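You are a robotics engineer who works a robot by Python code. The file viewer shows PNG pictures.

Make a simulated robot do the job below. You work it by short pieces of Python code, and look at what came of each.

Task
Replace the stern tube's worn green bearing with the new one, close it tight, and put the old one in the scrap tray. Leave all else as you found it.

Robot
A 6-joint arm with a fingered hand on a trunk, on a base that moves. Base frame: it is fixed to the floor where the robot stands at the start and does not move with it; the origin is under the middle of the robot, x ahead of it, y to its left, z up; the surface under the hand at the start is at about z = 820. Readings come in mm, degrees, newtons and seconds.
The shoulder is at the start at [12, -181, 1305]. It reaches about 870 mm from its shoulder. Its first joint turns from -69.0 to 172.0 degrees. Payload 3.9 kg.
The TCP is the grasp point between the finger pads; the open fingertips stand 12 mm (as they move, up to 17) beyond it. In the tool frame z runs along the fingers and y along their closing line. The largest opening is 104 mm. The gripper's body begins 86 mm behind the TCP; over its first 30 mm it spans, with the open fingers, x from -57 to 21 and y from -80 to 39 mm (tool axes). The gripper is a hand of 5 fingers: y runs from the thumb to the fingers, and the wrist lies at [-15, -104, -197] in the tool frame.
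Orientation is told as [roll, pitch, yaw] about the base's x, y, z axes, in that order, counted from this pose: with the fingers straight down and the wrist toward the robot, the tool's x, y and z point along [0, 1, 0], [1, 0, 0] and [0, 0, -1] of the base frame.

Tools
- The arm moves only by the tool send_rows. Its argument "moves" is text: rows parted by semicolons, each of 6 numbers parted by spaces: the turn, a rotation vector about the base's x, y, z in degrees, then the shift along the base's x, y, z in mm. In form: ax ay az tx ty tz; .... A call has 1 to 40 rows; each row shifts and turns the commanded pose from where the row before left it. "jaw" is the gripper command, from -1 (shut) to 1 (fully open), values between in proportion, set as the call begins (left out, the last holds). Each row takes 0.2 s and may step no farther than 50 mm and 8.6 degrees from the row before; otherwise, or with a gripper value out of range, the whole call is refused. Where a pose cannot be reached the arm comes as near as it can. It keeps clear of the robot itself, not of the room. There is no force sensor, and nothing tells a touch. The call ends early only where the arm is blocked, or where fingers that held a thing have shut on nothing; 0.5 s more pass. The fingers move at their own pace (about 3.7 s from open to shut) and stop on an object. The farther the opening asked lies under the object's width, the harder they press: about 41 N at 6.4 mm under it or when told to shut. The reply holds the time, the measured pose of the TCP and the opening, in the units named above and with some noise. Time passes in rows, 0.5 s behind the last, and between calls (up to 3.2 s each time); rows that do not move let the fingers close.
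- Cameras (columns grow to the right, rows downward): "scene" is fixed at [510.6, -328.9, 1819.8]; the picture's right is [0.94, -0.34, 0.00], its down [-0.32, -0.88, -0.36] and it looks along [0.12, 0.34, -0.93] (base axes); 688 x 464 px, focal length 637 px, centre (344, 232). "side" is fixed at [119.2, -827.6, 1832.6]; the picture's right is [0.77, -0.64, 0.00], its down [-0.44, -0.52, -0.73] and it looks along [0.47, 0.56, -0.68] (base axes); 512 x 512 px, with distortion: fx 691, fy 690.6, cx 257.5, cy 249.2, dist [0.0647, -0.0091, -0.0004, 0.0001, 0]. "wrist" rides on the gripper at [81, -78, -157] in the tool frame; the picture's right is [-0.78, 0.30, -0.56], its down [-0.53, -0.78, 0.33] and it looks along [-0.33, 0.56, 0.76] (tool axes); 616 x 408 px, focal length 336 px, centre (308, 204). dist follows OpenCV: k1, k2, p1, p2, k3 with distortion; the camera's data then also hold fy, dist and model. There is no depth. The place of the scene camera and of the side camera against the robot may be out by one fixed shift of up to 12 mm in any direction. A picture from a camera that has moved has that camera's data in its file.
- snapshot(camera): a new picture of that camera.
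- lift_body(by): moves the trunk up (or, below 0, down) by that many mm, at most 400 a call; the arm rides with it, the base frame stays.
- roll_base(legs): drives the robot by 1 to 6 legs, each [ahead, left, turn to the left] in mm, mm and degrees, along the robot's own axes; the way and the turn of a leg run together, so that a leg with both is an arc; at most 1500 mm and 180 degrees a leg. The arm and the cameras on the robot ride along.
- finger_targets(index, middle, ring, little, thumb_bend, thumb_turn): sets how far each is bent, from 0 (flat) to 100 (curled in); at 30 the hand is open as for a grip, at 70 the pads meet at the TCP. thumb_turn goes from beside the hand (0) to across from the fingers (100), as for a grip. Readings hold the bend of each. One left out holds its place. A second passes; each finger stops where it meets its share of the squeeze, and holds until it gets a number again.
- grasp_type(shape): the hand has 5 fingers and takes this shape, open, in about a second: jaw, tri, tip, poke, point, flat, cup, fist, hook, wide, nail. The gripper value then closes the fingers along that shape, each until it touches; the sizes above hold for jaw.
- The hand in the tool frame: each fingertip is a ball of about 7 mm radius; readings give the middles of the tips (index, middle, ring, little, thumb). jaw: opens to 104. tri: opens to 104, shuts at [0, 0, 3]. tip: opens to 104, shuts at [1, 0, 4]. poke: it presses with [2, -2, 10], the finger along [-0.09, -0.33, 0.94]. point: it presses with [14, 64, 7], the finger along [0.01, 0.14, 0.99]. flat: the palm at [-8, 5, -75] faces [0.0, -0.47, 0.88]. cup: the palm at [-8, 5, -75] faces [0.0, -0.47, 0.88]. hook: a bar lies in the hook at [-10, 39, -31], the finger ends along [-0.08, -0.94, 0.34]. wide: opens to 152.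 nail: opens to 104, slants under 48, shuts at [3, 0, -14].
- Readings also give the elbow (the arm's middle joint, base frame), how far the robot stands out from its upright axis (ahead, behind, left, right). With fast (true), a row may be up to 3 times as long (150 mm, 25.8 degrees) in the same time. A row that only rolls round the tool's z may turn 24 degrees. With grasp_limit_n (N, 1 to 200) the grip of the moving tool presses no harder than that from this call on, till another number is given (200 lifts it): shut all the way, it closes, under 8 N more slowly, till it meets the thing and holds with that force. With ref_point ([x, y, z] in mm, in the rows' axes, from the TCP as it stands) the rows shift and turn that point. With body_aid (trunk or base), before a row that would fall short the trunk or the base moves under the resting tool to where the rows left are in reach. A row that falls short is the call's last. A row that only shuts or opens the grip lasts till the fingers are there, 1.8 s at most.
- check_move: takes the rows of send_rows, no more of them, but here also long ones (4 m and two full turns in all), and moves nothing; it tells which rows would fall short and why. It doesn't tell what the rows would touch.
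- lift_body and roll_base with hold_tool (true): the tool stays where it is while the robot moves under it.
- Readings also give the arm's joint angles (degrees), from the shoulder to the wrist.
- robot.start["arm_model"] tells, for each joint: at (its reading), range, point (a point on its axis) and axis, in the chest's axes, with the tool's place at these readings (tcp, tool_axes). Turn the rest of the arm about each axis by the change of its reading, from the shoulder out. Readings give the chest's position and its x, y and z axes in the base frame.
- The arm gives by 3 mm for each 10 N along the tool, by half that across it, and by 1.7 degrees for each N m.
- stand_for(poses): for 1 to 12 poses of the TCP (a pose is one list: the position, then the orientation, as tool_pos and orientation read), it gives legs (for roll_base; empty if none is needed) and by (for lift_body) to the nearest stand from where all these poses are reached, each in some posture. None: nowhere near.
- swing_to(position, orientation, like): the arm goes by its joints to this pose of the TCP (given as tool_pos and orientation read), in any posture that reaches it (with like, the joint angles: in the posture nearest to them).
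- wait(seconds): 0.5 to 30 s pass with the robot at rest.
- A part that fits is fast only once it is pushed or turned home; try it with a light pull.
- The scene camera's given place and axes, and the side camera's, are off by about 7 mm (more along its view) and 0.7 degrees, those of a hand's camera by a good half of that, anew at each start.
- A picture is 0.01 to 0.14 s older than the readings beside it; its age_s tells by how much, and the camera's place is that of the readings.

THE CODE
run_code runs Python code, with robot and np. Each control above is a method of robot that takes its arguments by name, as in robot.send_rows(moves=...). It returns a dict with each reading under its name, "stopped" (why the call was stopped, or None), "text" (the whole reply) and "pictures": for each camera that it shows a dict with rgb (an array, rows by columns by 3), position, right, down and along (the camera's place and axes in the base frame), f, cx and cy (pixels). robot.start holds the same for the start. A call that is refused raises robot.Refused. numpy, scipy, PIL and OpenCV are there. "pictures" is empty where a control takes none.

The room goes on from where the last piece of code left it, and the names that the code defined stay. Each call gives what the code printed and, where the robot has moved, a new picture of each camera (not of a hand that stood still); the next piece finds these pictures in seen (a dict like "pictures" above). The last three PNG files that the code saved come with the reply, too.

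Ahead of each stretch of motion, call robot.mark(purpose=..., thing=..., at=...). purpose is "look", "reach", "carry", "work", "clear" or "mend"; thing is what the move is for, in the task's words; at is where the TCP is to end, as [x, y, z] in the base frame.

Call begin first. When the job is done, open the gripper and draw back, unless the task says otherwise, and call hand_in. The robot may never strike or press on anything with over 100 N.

Request:
begin()

```text
The code runs in /workdir/runs/start0.
t: 0.0
tool_pos: [387.3, -223.4, 1065.5]
orientation: [-0.1, 0.1, -0.1]
grip_width: 103.5
shape: jaw
bend: [30.0, 30.0, 30.0, 30.0, 30.0, 97.0]
fingertips: [[6.7, 58.3, 2.8], [-11.4, 59.0, 3.3], [-28.1, 59.0, 0.6], [-43.5, 56.4, -18.7], [0.1, -59.2, 2.5]]
joint angles: [17.0, 45.9, 0.0, 132.2, -137.0, 100.3, -150.8]
elbow: [107.1, -419.5, 1091.1]
trunk travel left (down, up): [-407.0, 50.0]
robot x, y, heading: [-3.0, -1.2, -0.0]
stands out: [462.0, 284.0, 284.0, 502.0]
chest position: [-27.9, -3.5, 1303.4]
chest axes: [[1.0, 0.0, -0.008], [0.0, 1.0, 0.0031], [0.008, -0.0031, 1.0]]
at 0 s; pictures: scene, wrist, side
```

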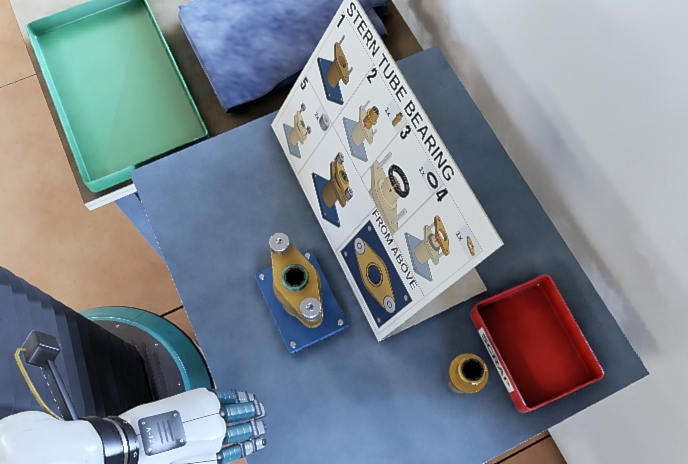

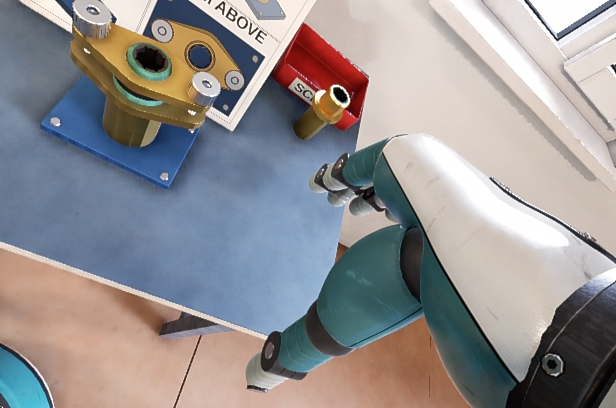

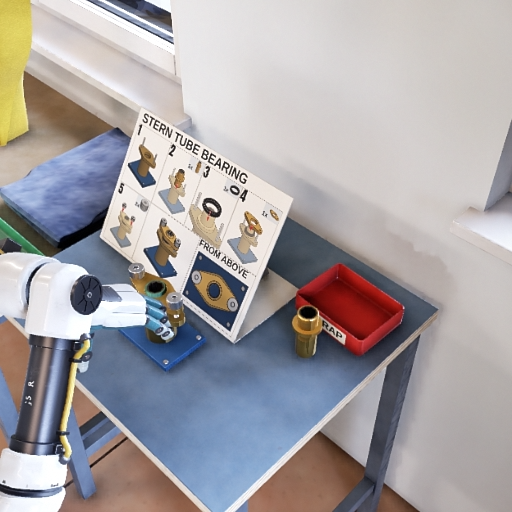

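```python
import cv2, os
from PIL import Image
S=robot.start
print(S.keys())
print(S['arm_model'])
for k,p in S['pictures'].items():
    print(k,{a:(b if a!='rgb' else b.shape) for a,b in p.items()})
def crop(p,box,s,name):
    im=Image.fromarray(p['rgb'] if isinstance(p,dict) else p).crop(box)
    im=im.resize((int(im.width*s),int(im.height*s)),Image.LANCZOS); im.save(name)
P0=S['pictures']
crop(P0['scene'],(260,0,520,350),4,'a.png')
crop(P0['side'],(90,100,310,380),5,'b.png')
crop(P0['wrist'],(30,0,380,200),4,'c.png')
```

```text
dict_keys(['stopped', 'text', 't', 'tool_pos', 'orientation', 'grip_width', 'shape', 'bend', 'fingertips', 'joint angles', 'elbow', 'trunk travel left (down, up)', 'robot x, y, heading', 'stands out', 'chest position', 'chest axes', 'pictures', 'arm_model'])
{'at': [16.95, 45.88, 0.0, 132.17, -137.0, 100.35, -150.78], 'range': [[-66.0, 170.0], [-23.0, 147.0], [0.0, 0.0], [2.0, 144.0], [-164.0, 164.0], [-115.0, 115.0], [-172.0, 172.0]], 'point': [[39.6, -107.6, 1.4], [39.5, -177.3, 1.6], [59.7, -248.7, -64.3], [135.4, -415.5, -209.3], [214.6, -384.5, -153.9], [308.6, -231.0, -36.2], [342.1, -231.2, -79.9]], 'axis': [[0.0, -1.0, 0.0031], [-0.9565, -0.0009, -0.2919], [0.0, 0.0, 0.0], [-0.2095, -0.694, 0.6888], [0.5725, 0.484, 0.6618], [-0.3873, 0.8711, -0.302], [0.6081, -0.0048, -0.7939]], 'slides': [False, False, False, False, False, False, False], 'tcp': [414.6, -217.1, -232.7], 'tool_axes': [[0.0003, 1.0, -0.0058], [1.0, -0.0003, 0.0079], [0.0079, -0.0058, -1.0]]}
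scene {'position': array([ 510.6, -328.9, 1819.8]), 'right': array([ 0.9404, -0.3401,  0.    ]), 'down': array([-0.3178, -0.8786, -0.3564]), 'along': array([ 0.1212,  0.3352, -0.9343]), 'f': 637.4, 'cx': 344.0, 'cy': 232.0, 'age_s': 0.083, 'rgb': (464, 688, 3)}
wrist {'position': array([ 309.3, -141.2, 1223.4]), 'right': array([ 0.2941, -0.7765,  0.5574]), 'down': array([-0.7773, -0.5336, -0.3332]), 'along': array([ 0.5562, -0.3353, -0.7605]), 'f': 335.6, 'cx': 308.0, 'cy': 204.0, 'age_s': 0.048, 'rgb': (408, 616, 3)}
side {'position': array([ 119.2, -827.6, 1832.6]), 'right': array([ 0.7656, -0.6433,  0.    ]), 'down': array([-0.4373, -0.5205, -0.7334]), 'along': array([ 0.4718,  0.5615, -0.6798]), 'f': 691.0, 'cx': 257.5, 'cy': 249.2, 'fy': 690.6, 'dist': array([ 0.0647, -0.0091, -0.0004,  0.0001,  0.    ]), 'model': 'radial', 'age_s': 0.071, 'rgb': (512, 512, 3)}
at 0 s; pictures: a.png, b.png, c.png
```

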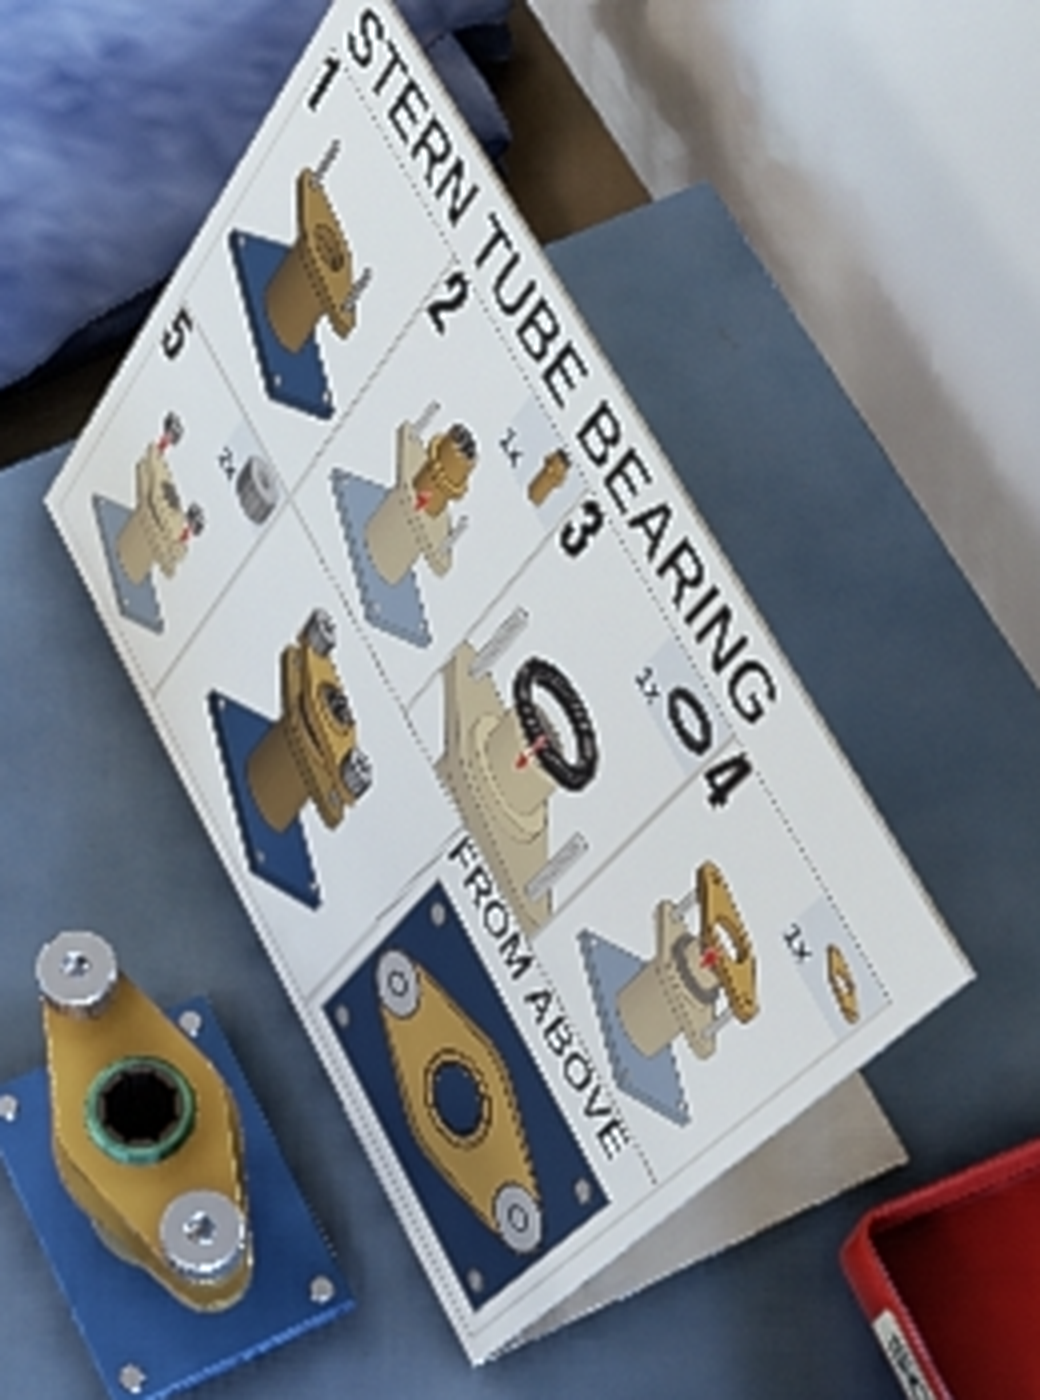

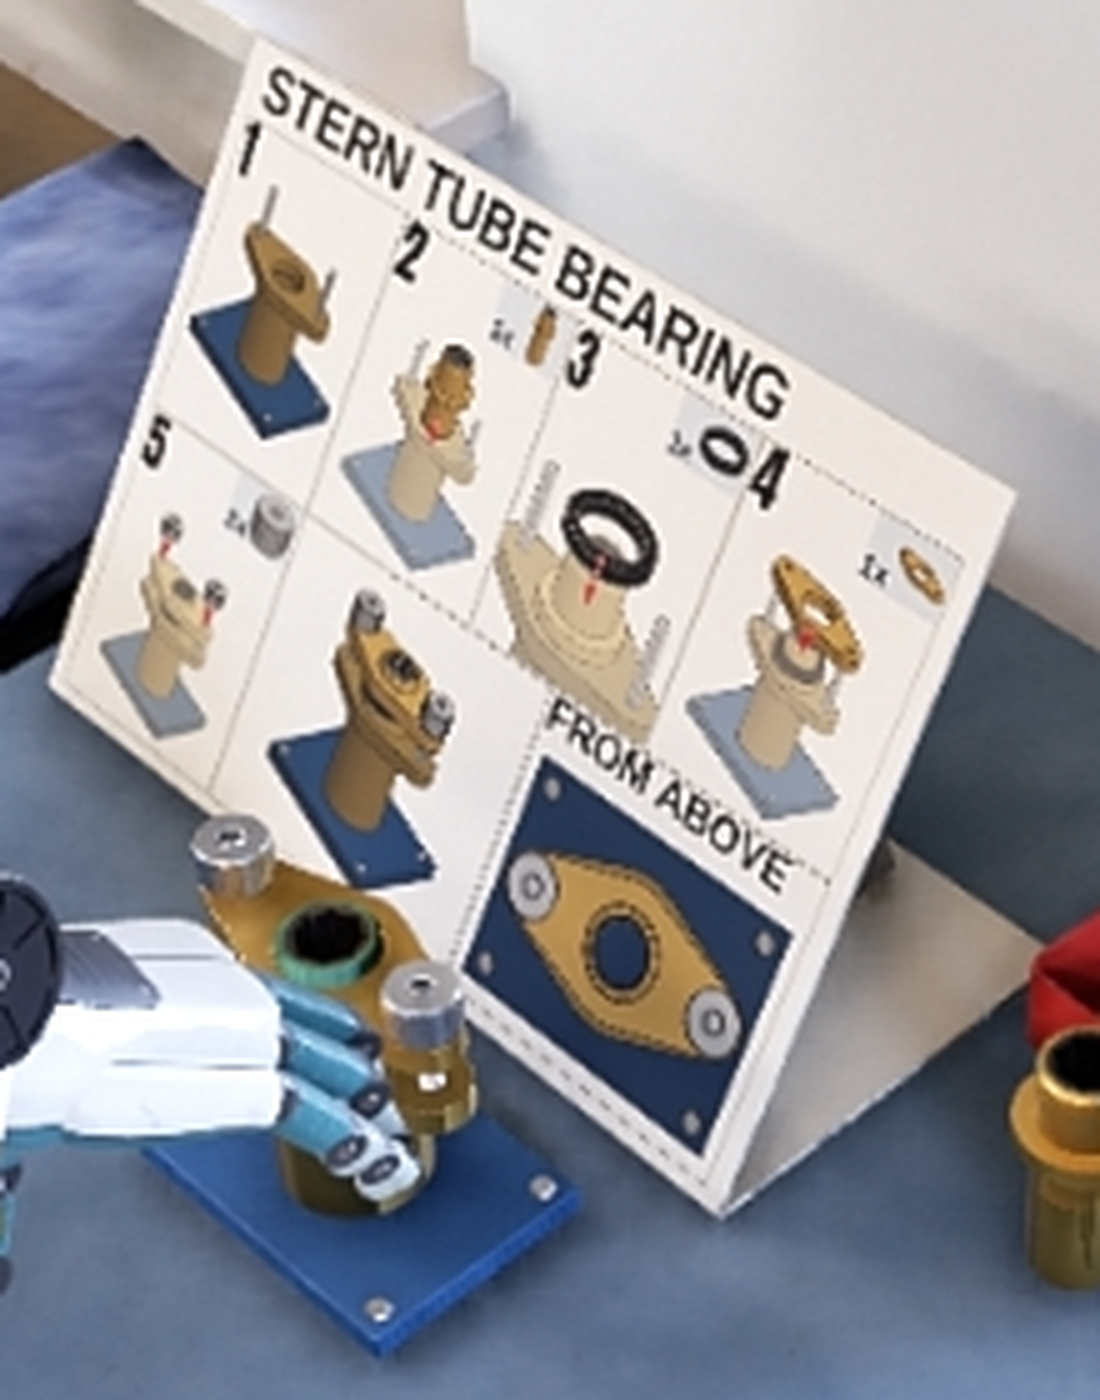

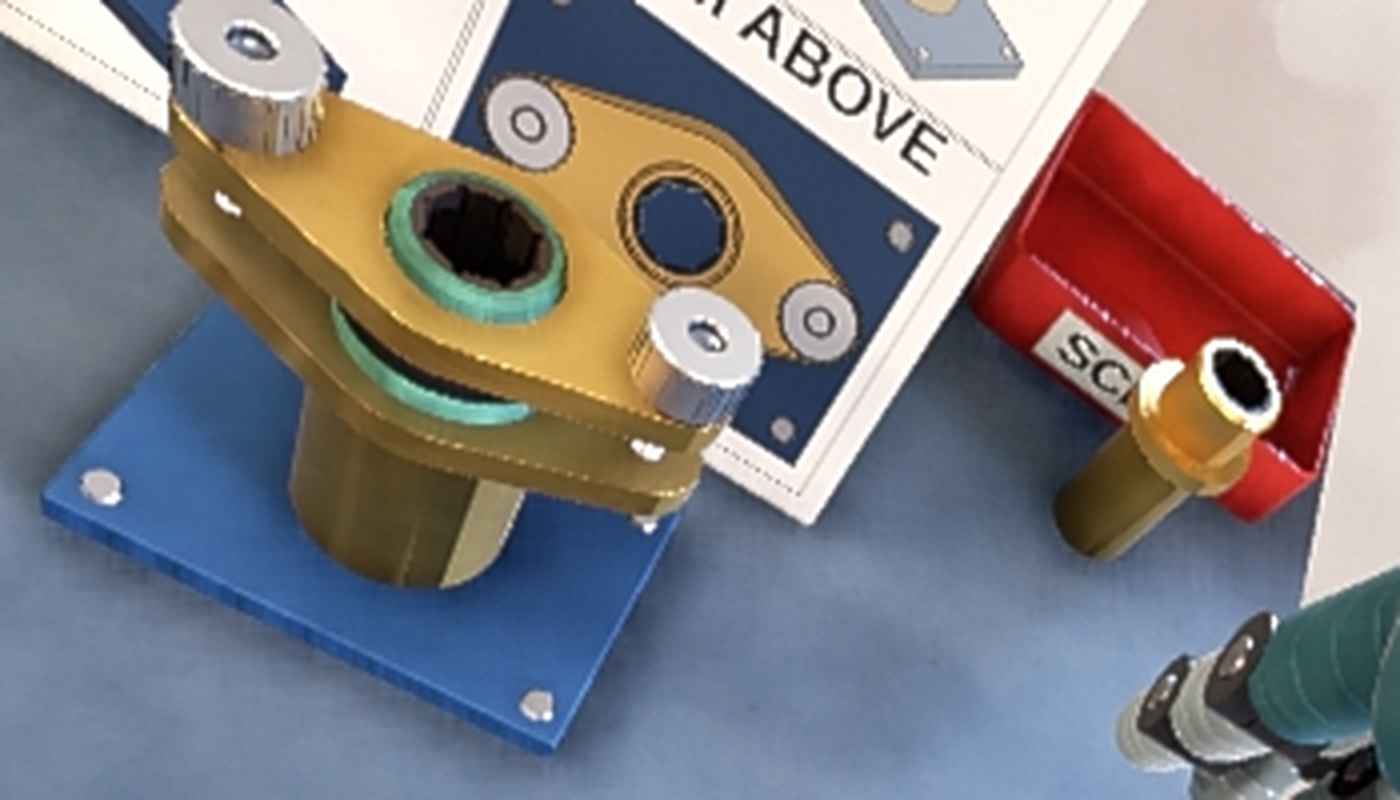

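```python
def avg(cam,n=8):
    ps=[robot.snapshot(camera=cam) for _ in range(n)]
    p=dict(ps[-1]['pictures'][cam])
    p['rgb']=np.mean([q['pictures'][cam]['rgb'].astype(float) for q in ps],0).round().astype(np.uint8)
    for k in ['position','right','down','along']:
        p[k]=np.mean([q['pictures'][cam][k] for q in ps],0)
    p['rd']={k:v for k,v in ps[-1].items() if k!='pictures'}
    return p
r=robot.snapshot(camera='wrist'); print(r['text']); print(r.keys())
A0={c:avg(c,6) for c in ['scene','side','wrist']}
print(A0['wrist']['rd']['text'])
crop(A0['scene'],(240,220,360,360),9,'a.png')
crop(A0['side'],(110,250,220,380),10,'b.png')
crop(A0['wrist'],(30,0,240,200),6,'c.png')
```

```text
taken
dict_keys(['stopped', 'text', 'taken', 'pictures'])
taken
at 0 s; pictures: a.png, b.png, c.png
```

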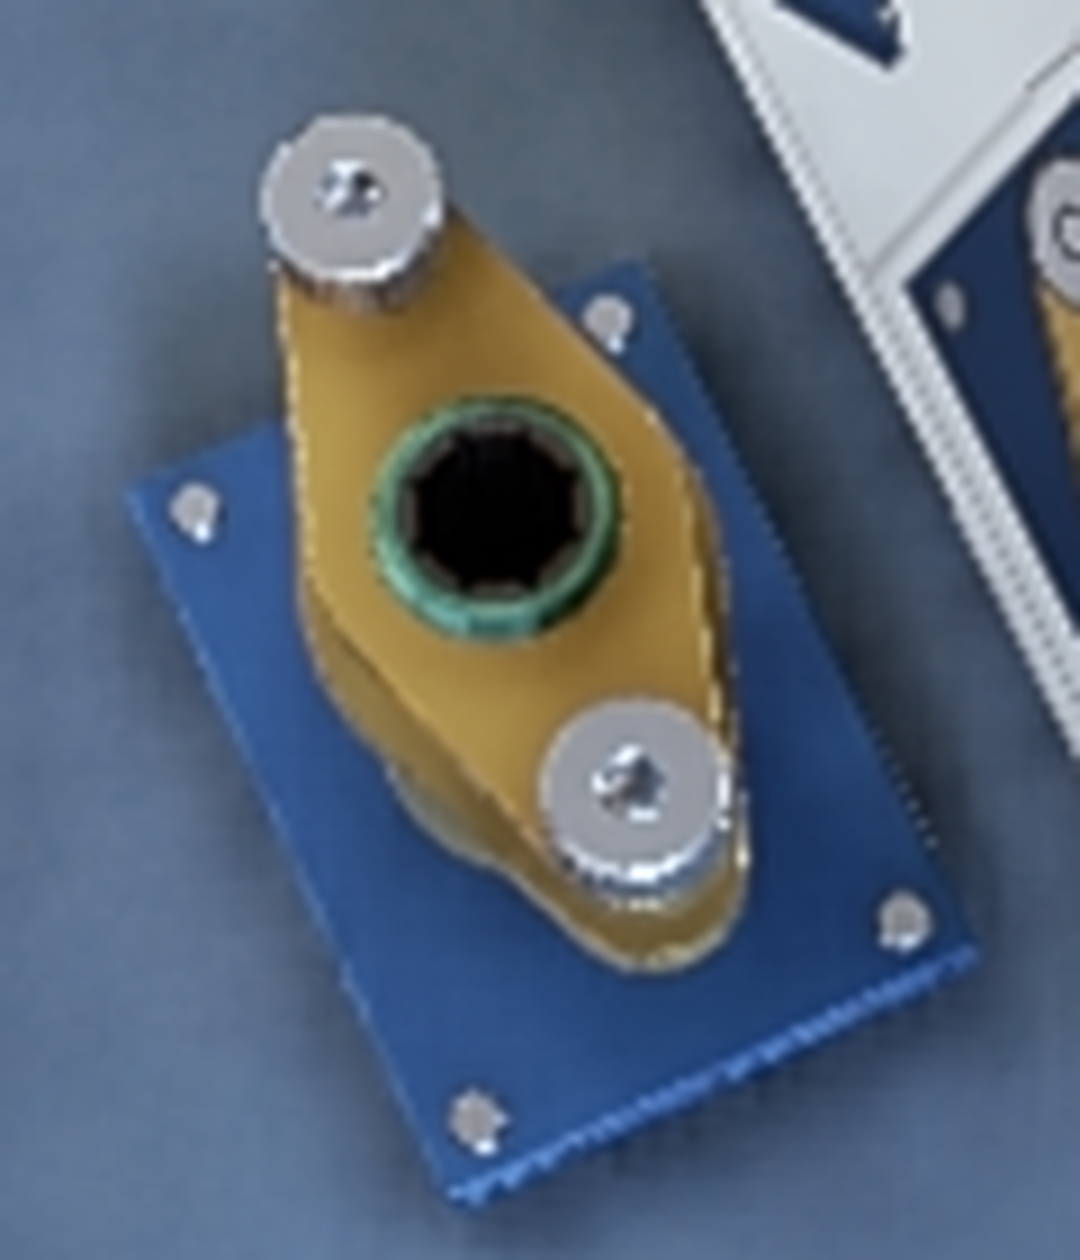

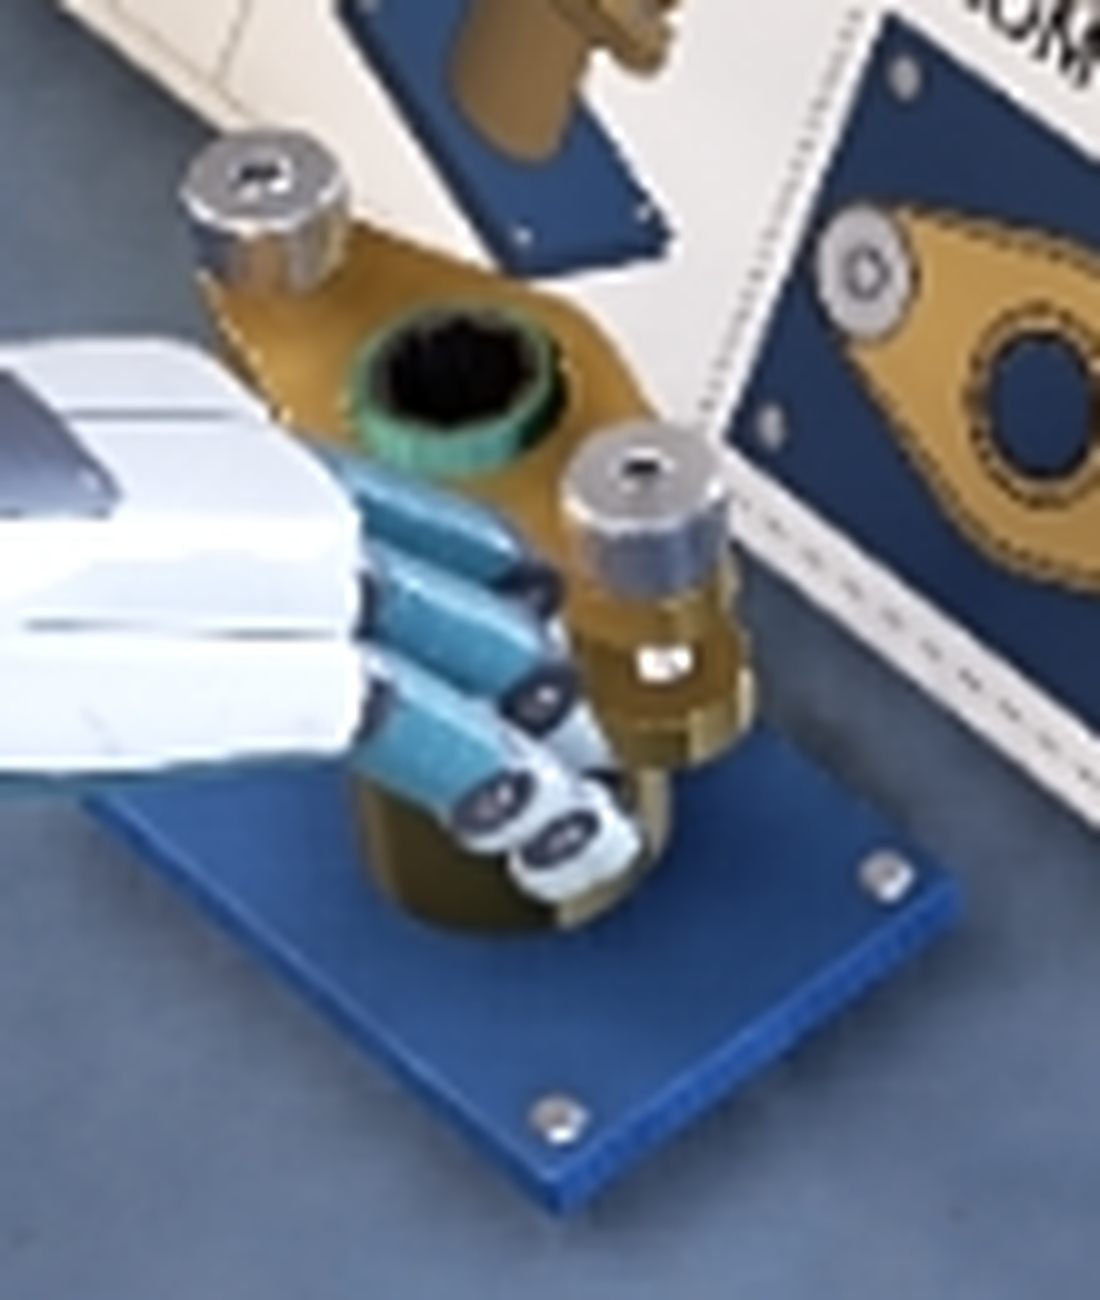

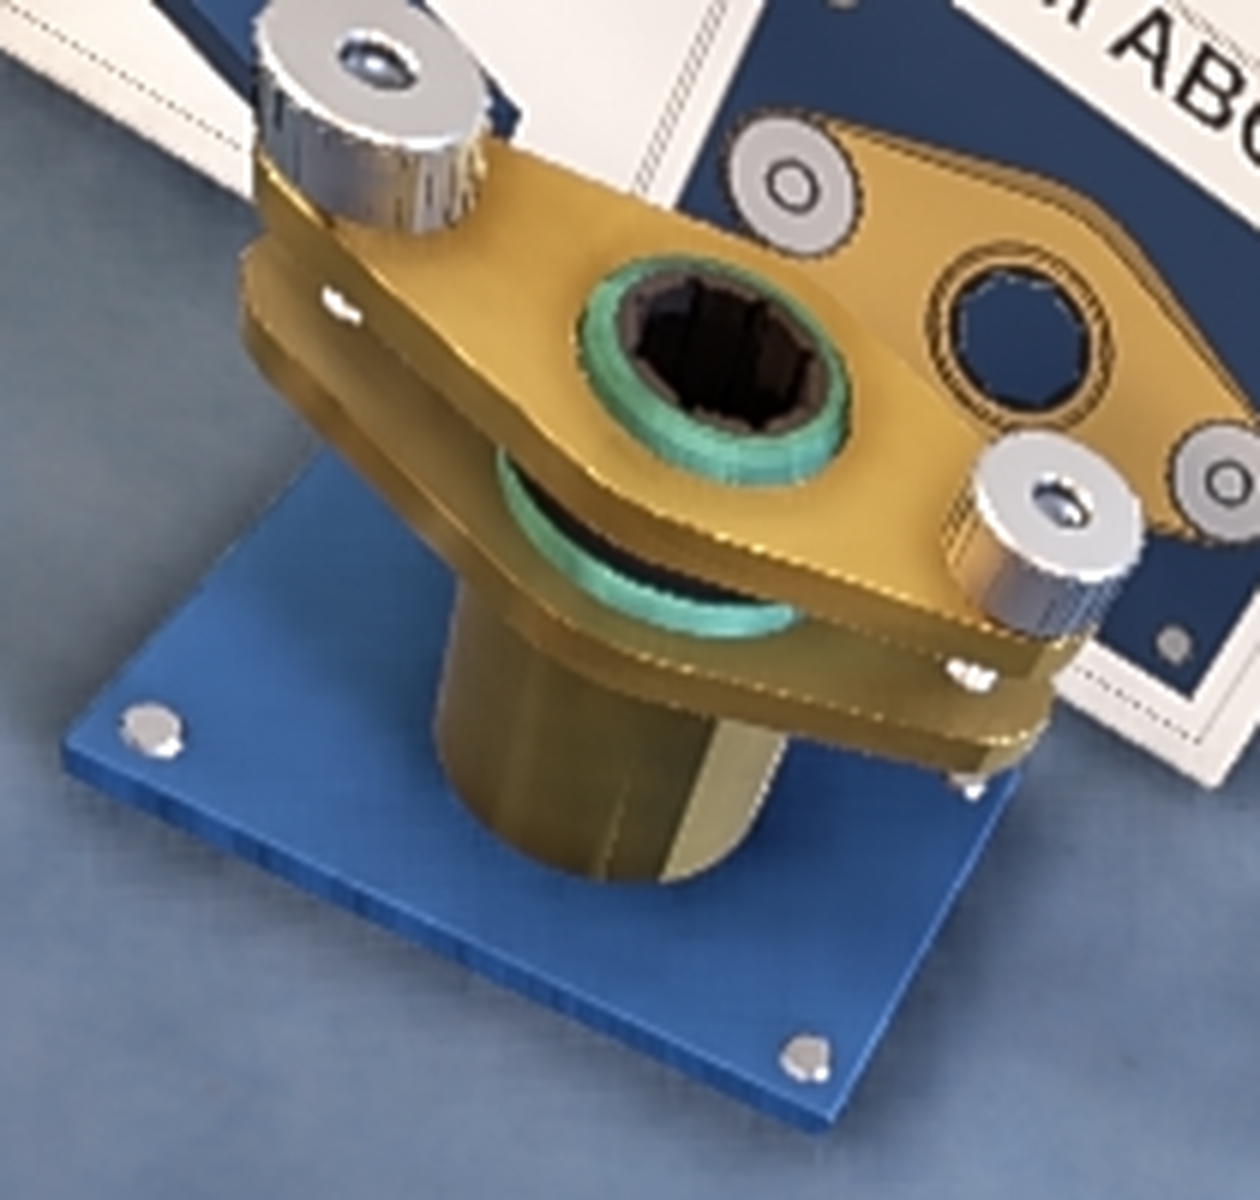

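```python
from scipy.spatial.transform import Rotation as Rot
from scipy.optimize import least_squares
np.set_printoptions(precision=2,suppress=True)
def camR(p):
    M=np.array([p['right'],p['down'],p['along']]).T
    U,_,V=np.linalg.svd(M); return U@V
def proj(p,X):
    X=np.atleast_2d(X).astype(float); c=(X-p['position'])@camR(p)
    x=c[:,0]/c[:,2]; y=c[:,1]/c[:,2]
    if 'dist' in p:
        k1,k2,p1,p2,k3=p['dist']; r2=x*x+y*y; d=1+k1*r2+k2*r2**2+k3*r2**3
        x,y=x*d+2*p1*x*y+p2*(r2+2*x*x), y*d+p1*(r2+2*y*y)+2*p2*x*y
    return np.c_[p['cx']+p['f']*x,p['cy']+p.get('fy',p['f'])*y]
def ray(p,uv):
    x=(uv[0]-p['cx'])/p['f']; y=(uv[1]-p['cy'])/p.get('fy',p['f'])
    if 'dist' in p:
        x,y=cv2.undistortPoints(np.array([[[x,y]]],float),np.eye(3),np.array(p['dist']))[0,0]
    d=camR(p)@np.array([x,y,1]); return np.array(p['position'],float),d/np.linalg.norm(d)
def onz(p,uv,z):
    o,d=ray(p,uv); return o+d*(z-o[2])/d[2]
def tri(obs):
    A=np.zeros((3,3));b=np.zeros(3)
    for p,uv in obs:
        o,d=ray(p,uv); M=np.eye(3)-np.outer(d,d); A+=M; b+=M@o
    X=np.linalg.solve(A,b)
    return X,[ (proj(p,X)[0]-uv).round(1) for p,uv in obs]
sc=lambda u,v:(240+u/9,220+v/9); sd=lambda u,v:(110+u/10,250+v/10); wr=lambda u,v:(30+u/6,v/6)
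F0={'nutL':(sc(352,199),sd(264,180),wr(372,62)),
'nutR':(sc(634,789),sd(643,476),wr(1060,505)),
'brg':(sc(496,508),sd(458,370),wr(720,352)),
'boltNR':(sc(477,1120),sd(558,1118),wr(805,1057)),
'boltFR':(sc(903,919),sd(886,874),None),
'boltNL':(sc(196,510),None,wr(152,728)),
'cornNR':(sc(455,1195),sd(555,1180),wr(828,1110)),
}
cams=['scene','side','wrist']
for k,v in F0.items():
    ob=[(A0[c],uv) for c,uv in zip(cams,v) if uv]
    print(k,*tri(ob))
    if len(ob)==3:
        print('   ',tri(ob[:2])[0],tri(ob[::2])[0],tri(ob[1:])[0])
crop(A0['scene'],(430,260,620,430),6,'a.png')
crop(A0['side'],(280,250,420,380),8,'b.png')
crop(A0['wrist'],(260,10,390,150),8,'c.png')
```

```text
nutL [527.46 -10.54 969.83] [array([-0.3,  2.5]), array([ 2. , -2.6]), array([-5.7,  1.5])]
    [528.66  -0.86 955.08] [529.32 -11.23 973.77] [518.88 -20.44 980.81]
nutR [ 538.   -113.08  969.03] [array([-1.3,  1.1]), array([ 2.1, -2.8]), array([-2.6,  3.3])]
    [ 538.9  -107.68  956.93] [ 540.05 -113.26  972.63] [ 533.64 -115.63  973.53]
brg [533.01 -61.36 957.28] [array([-0.7,  1.8]), array([ 1.9, -2.6]), array([-3.7,  2.4])]
    [534.1  -54.08 944.09] [534.66 -61.83 961.36] [527.51 -66.41 963.89]
boltNR [ 499.54 -124.83  836.79] [array([-0.6,  0.5]), array([ 2.6, -2.9]), array([-2.8,  4.2])]
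    [ 498.61 -120.36  824.56] [ 500.96 -125.7   846.26] [ 497.83 -125.94  839.36]
boltFR [ 579.96 -111.23  822.18] [array([-1.9, -0.6]), array([1.7, 0. ])]
boltNL [488.07 -10.1  850.82] [array([0.4, 1.1]), array([-1.8, -1.3])]
cornNR [ 492.3  -134.68  835.12] [array([-0.5, -0.1]), array([ 2.8, -3.1]), array([-2.5,  5.1])]
    [ 490.76 -131.13  823.67] [ 493.79 -135.48  845.6 ] [ 491.36 -134.9   836.46]
at 0 s; pictures: a.png, b.png, c.png
```

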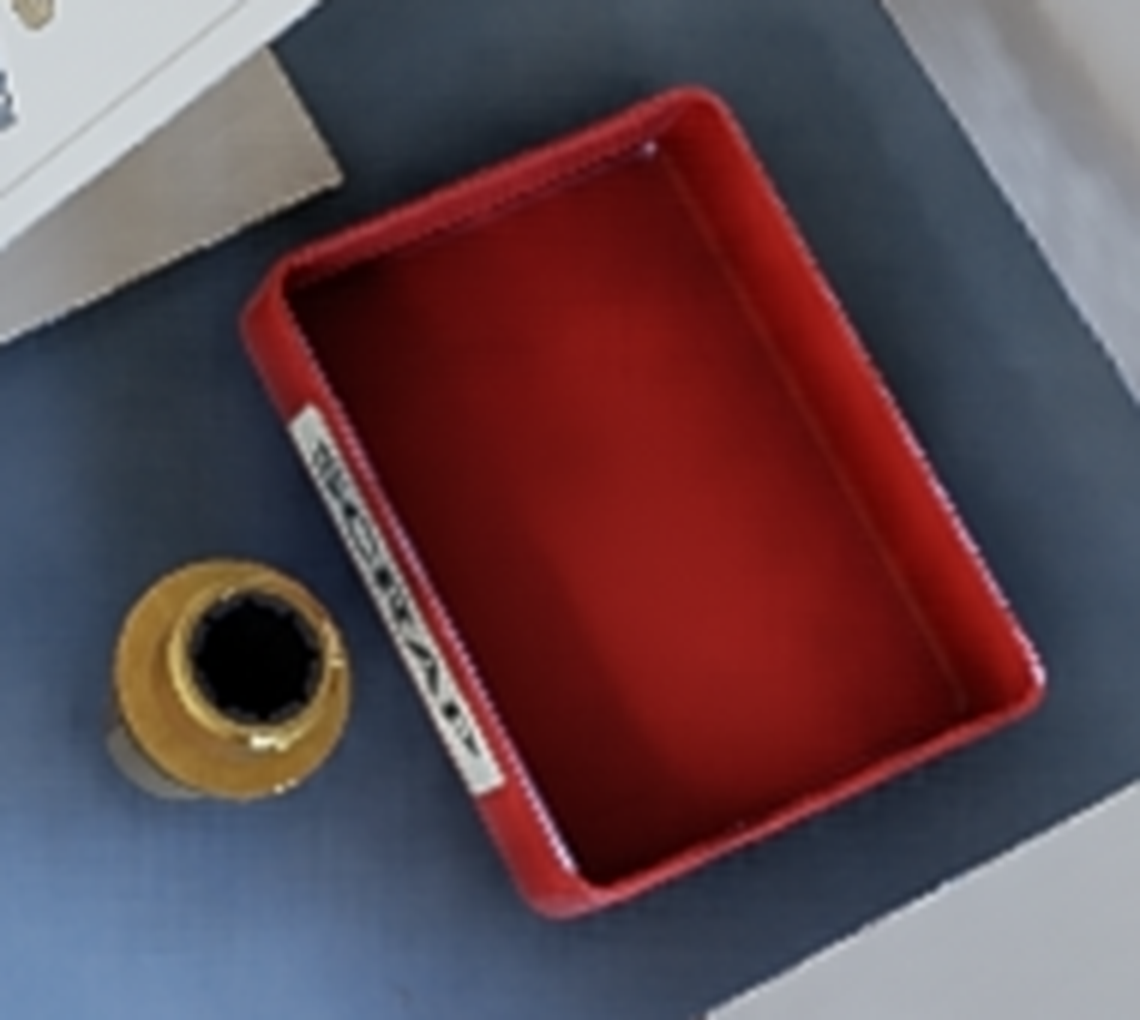

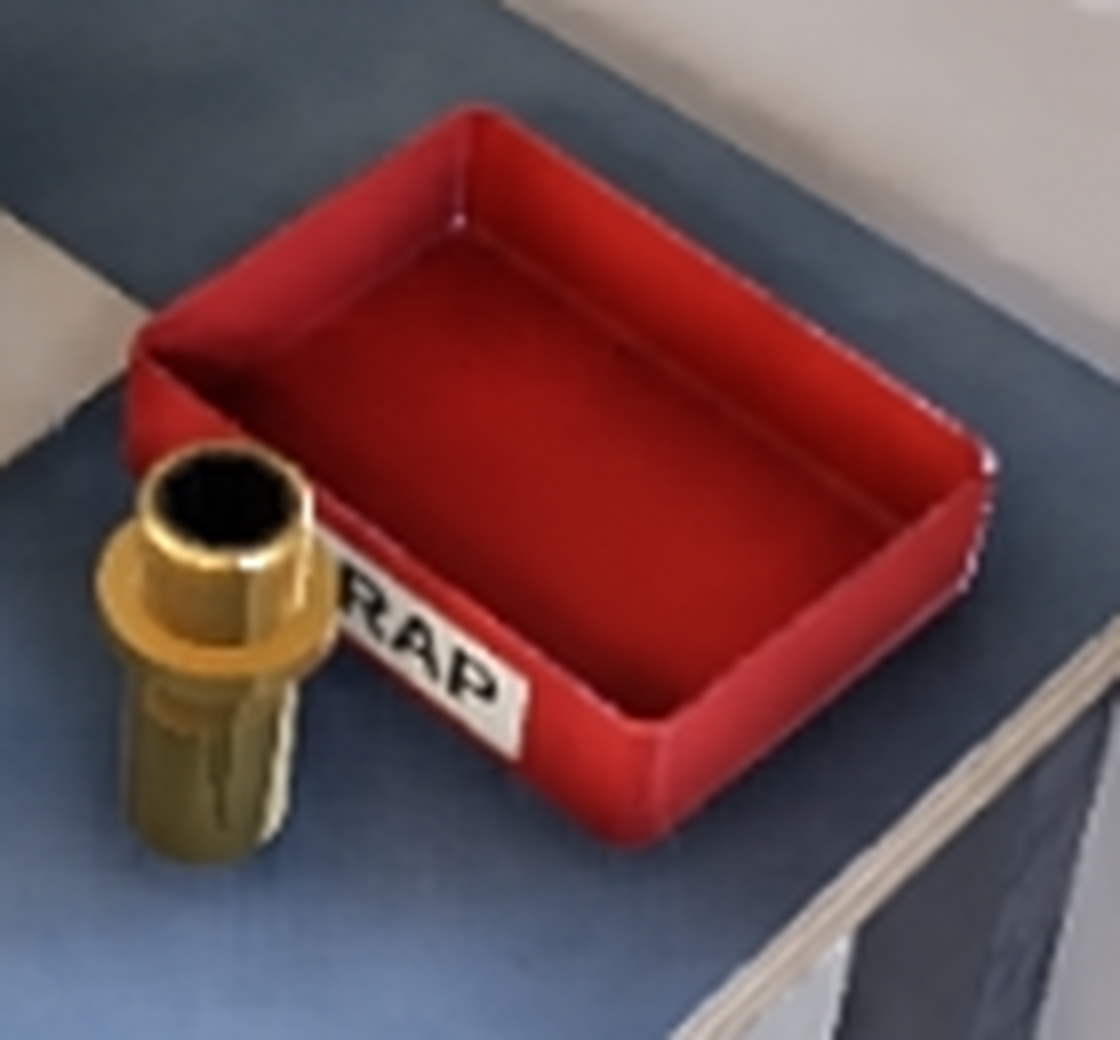

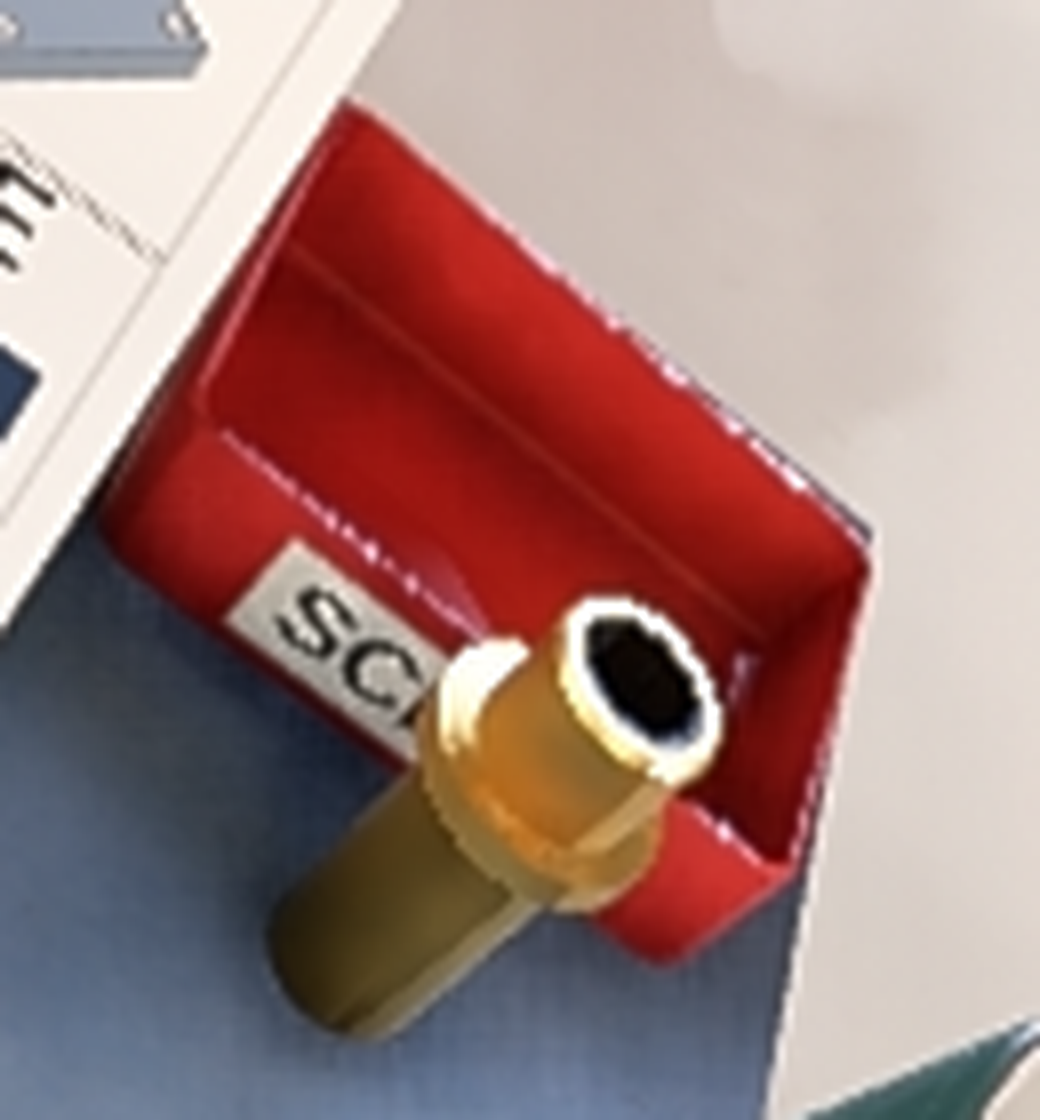

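```python
def gcrop(p,box,s,name,pts=None,step=10,lines=None,gain=None):
    a=p['rgb']
    if gain: a=(255*(a/255.)**gain).astype(np.uint8)
    im=Image.fromarray(a).crop(box); im=np.array(im.resize((int(im.width*s),int(im.height*s)),Image.BICUBIC))
    if step:
        for x in range((box[0]//step+1)*step,box[2],step):
            X=int((x-box[0])*s); cv2.line(im,(X,0),(X,8),(255,255,0),1); cv2.putText(im,str(x),(X-12,20),0,0.4,(255,0,0),1)
        for y in range((box[1]//step+1)*step,box[3],step):
            Y=int((y-box[1])*s); cv2.line(im,(0,Y),(8,Y),(255,255,0),1); cv2.putText(im,str(y),(10,Y+4),0,0.4,(255,0,0),1)
    if pts is not None:
        for u,v in pts:
            cv2.drawMarker(im,(int((u-box[0])*s),int((v-box[1])*s)),(255,0,255),cv2.MARKER_CROSS,12,1)
    if lines is not None:
        for L in lines:
            q=((np.array(L)-box[:2])*s*16-8).astype(np.int32)
            cv2.polylines(im,[q],False,(255,0,255),1,cv2.LINE_AA,4)
    if name: Image.fromarray(im).save(name)
    return im
R0=np.array([[0,1,0],[1,0,0],[0,0,-1.]]).T
def toolR(o): return Rot.from_euler('xyz',o,degrees=True).as_matrix()@R0
tips=np.array(S['fingertips'])@toolR(S['orientation']).T+S['tool_pos']
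gcrop(A0['wrist'],(220,120,440,408),4,'a.png',proj(A0['wrist'],tips),20)
gcrop(A0['scene'],(320,200,520,350),6,'b.png')
gcrop(A0['side'],(170,180,310,350),7,'c.png')
print(proj(A0['scene'],tips),proj(A0['side'],tips))
```

```text
[[258.2  398.06]
 [263.46 413.14]
 [267.54 427.25]
 [267.5  440.58]
 [160.33 439.8 ]] [[160.47 319.76]
 [167.88 326.91]
 [174.3  332.41]
 [177.95 330.79]
 [ 92.08 363.61]]
at 0 s; pictures: a.png, b.png, c.png
```

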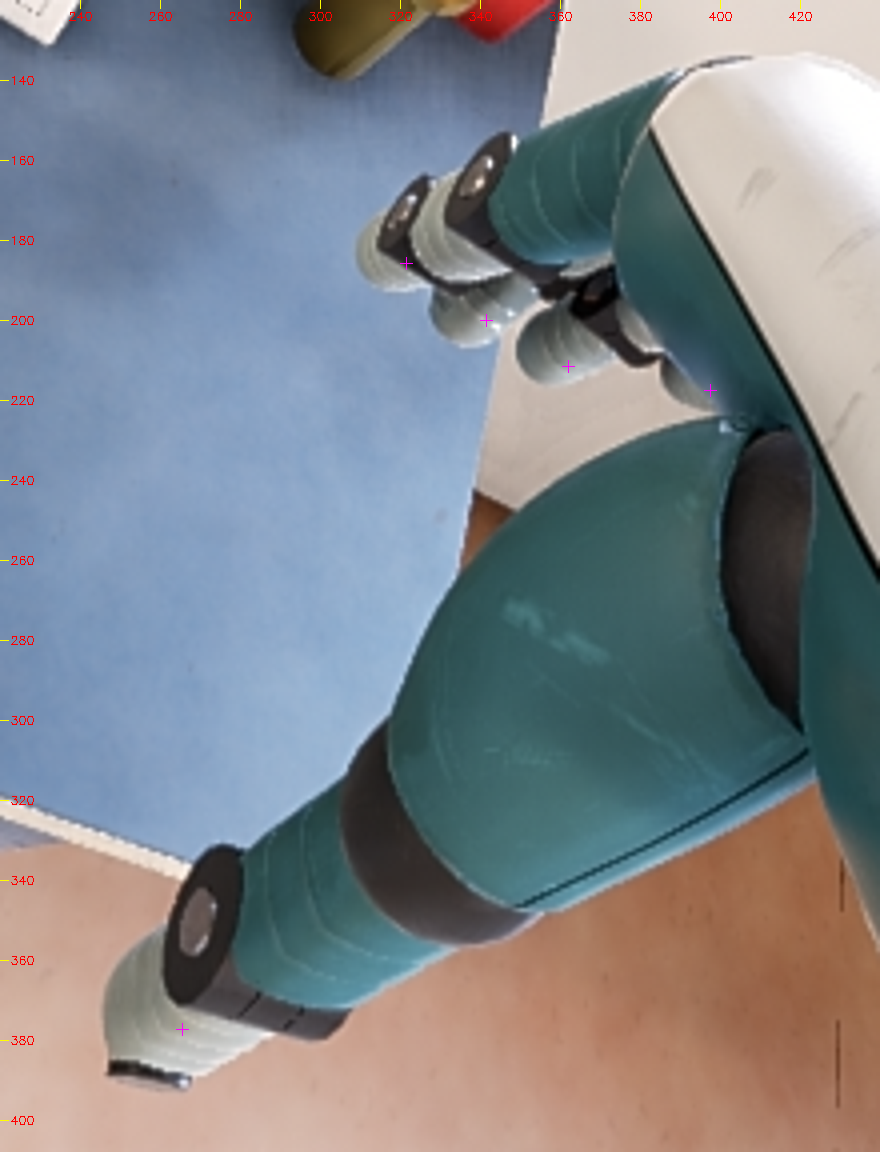

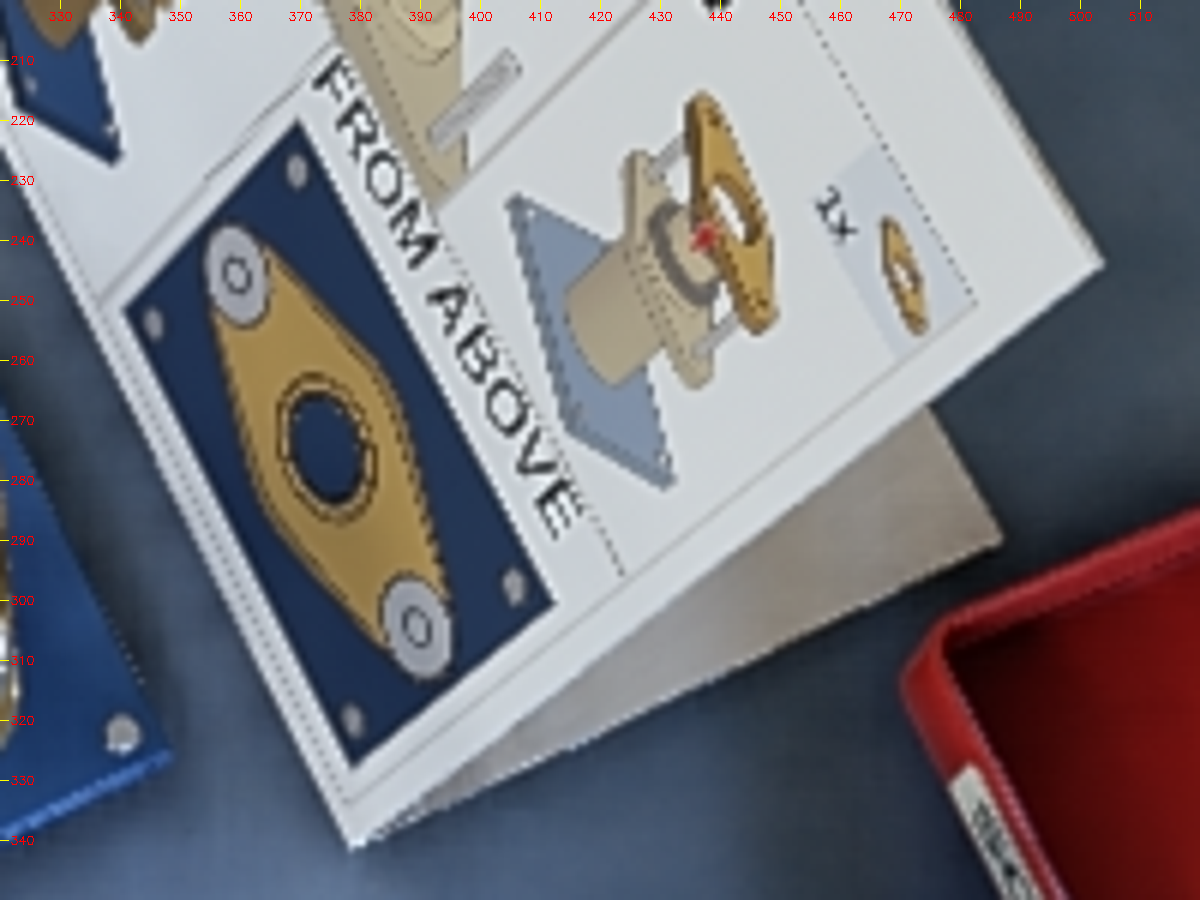

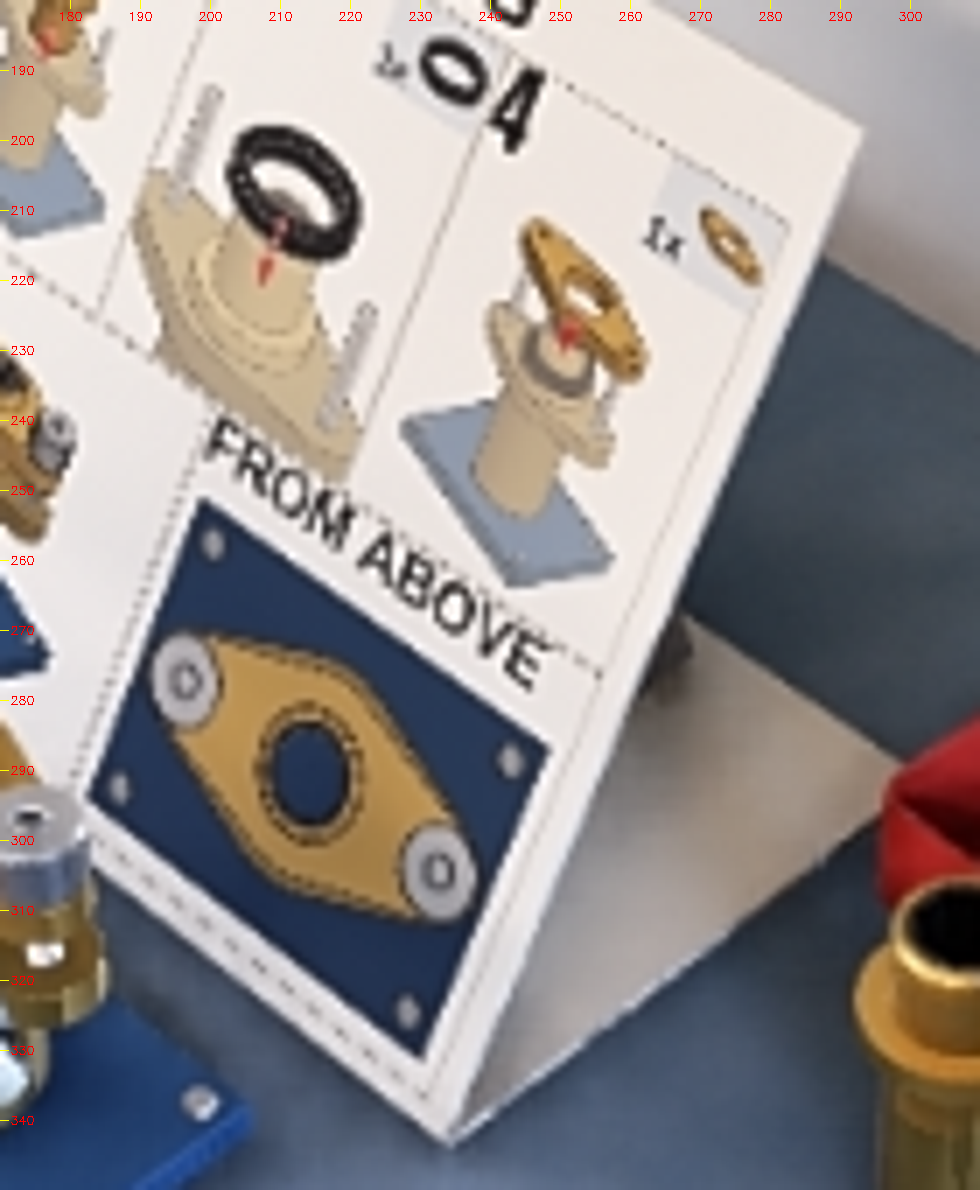

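```python
gcrop(A0['wrist'],(130,0,320,140),6,'a.png')
gcrop(A0['scene'],(200,375,290,464),10,'b.png',proj(A0['scene'],tips))
gcrop(A0['side'],(120,280,200,360),10,'c.png',proj(A0['side'],tips))
print(S['tool_pos'],S['orientation'],[ (k,repr(A0['wrist'][k].tolist())) for k in ['position','right','down','along']])
for i in range(3): print(robot.snapshot(camera='wrist')['pictures']['wrist']['position'])
```

```text
[387.3, -223.4, 1065.5] [-0.1, 0.1, -0.1] [('position', '[309.3, -141.20000000000002, 1223.3999999999999]'), ('right', '[0.2941, -0.7765, 0.5574]'), ('down', '[-0.7773, -0.5336, -0.3332]'), ('along', '[0.5562, -0.3353, -0.7605]')]
[ 309.3 -141.2 1223.4]
[ 309.3 -141.2 1223.4]
[ 309.3 -141.2 1223.4]
at 0 s; pictures: a.png, b.png, c.png
```

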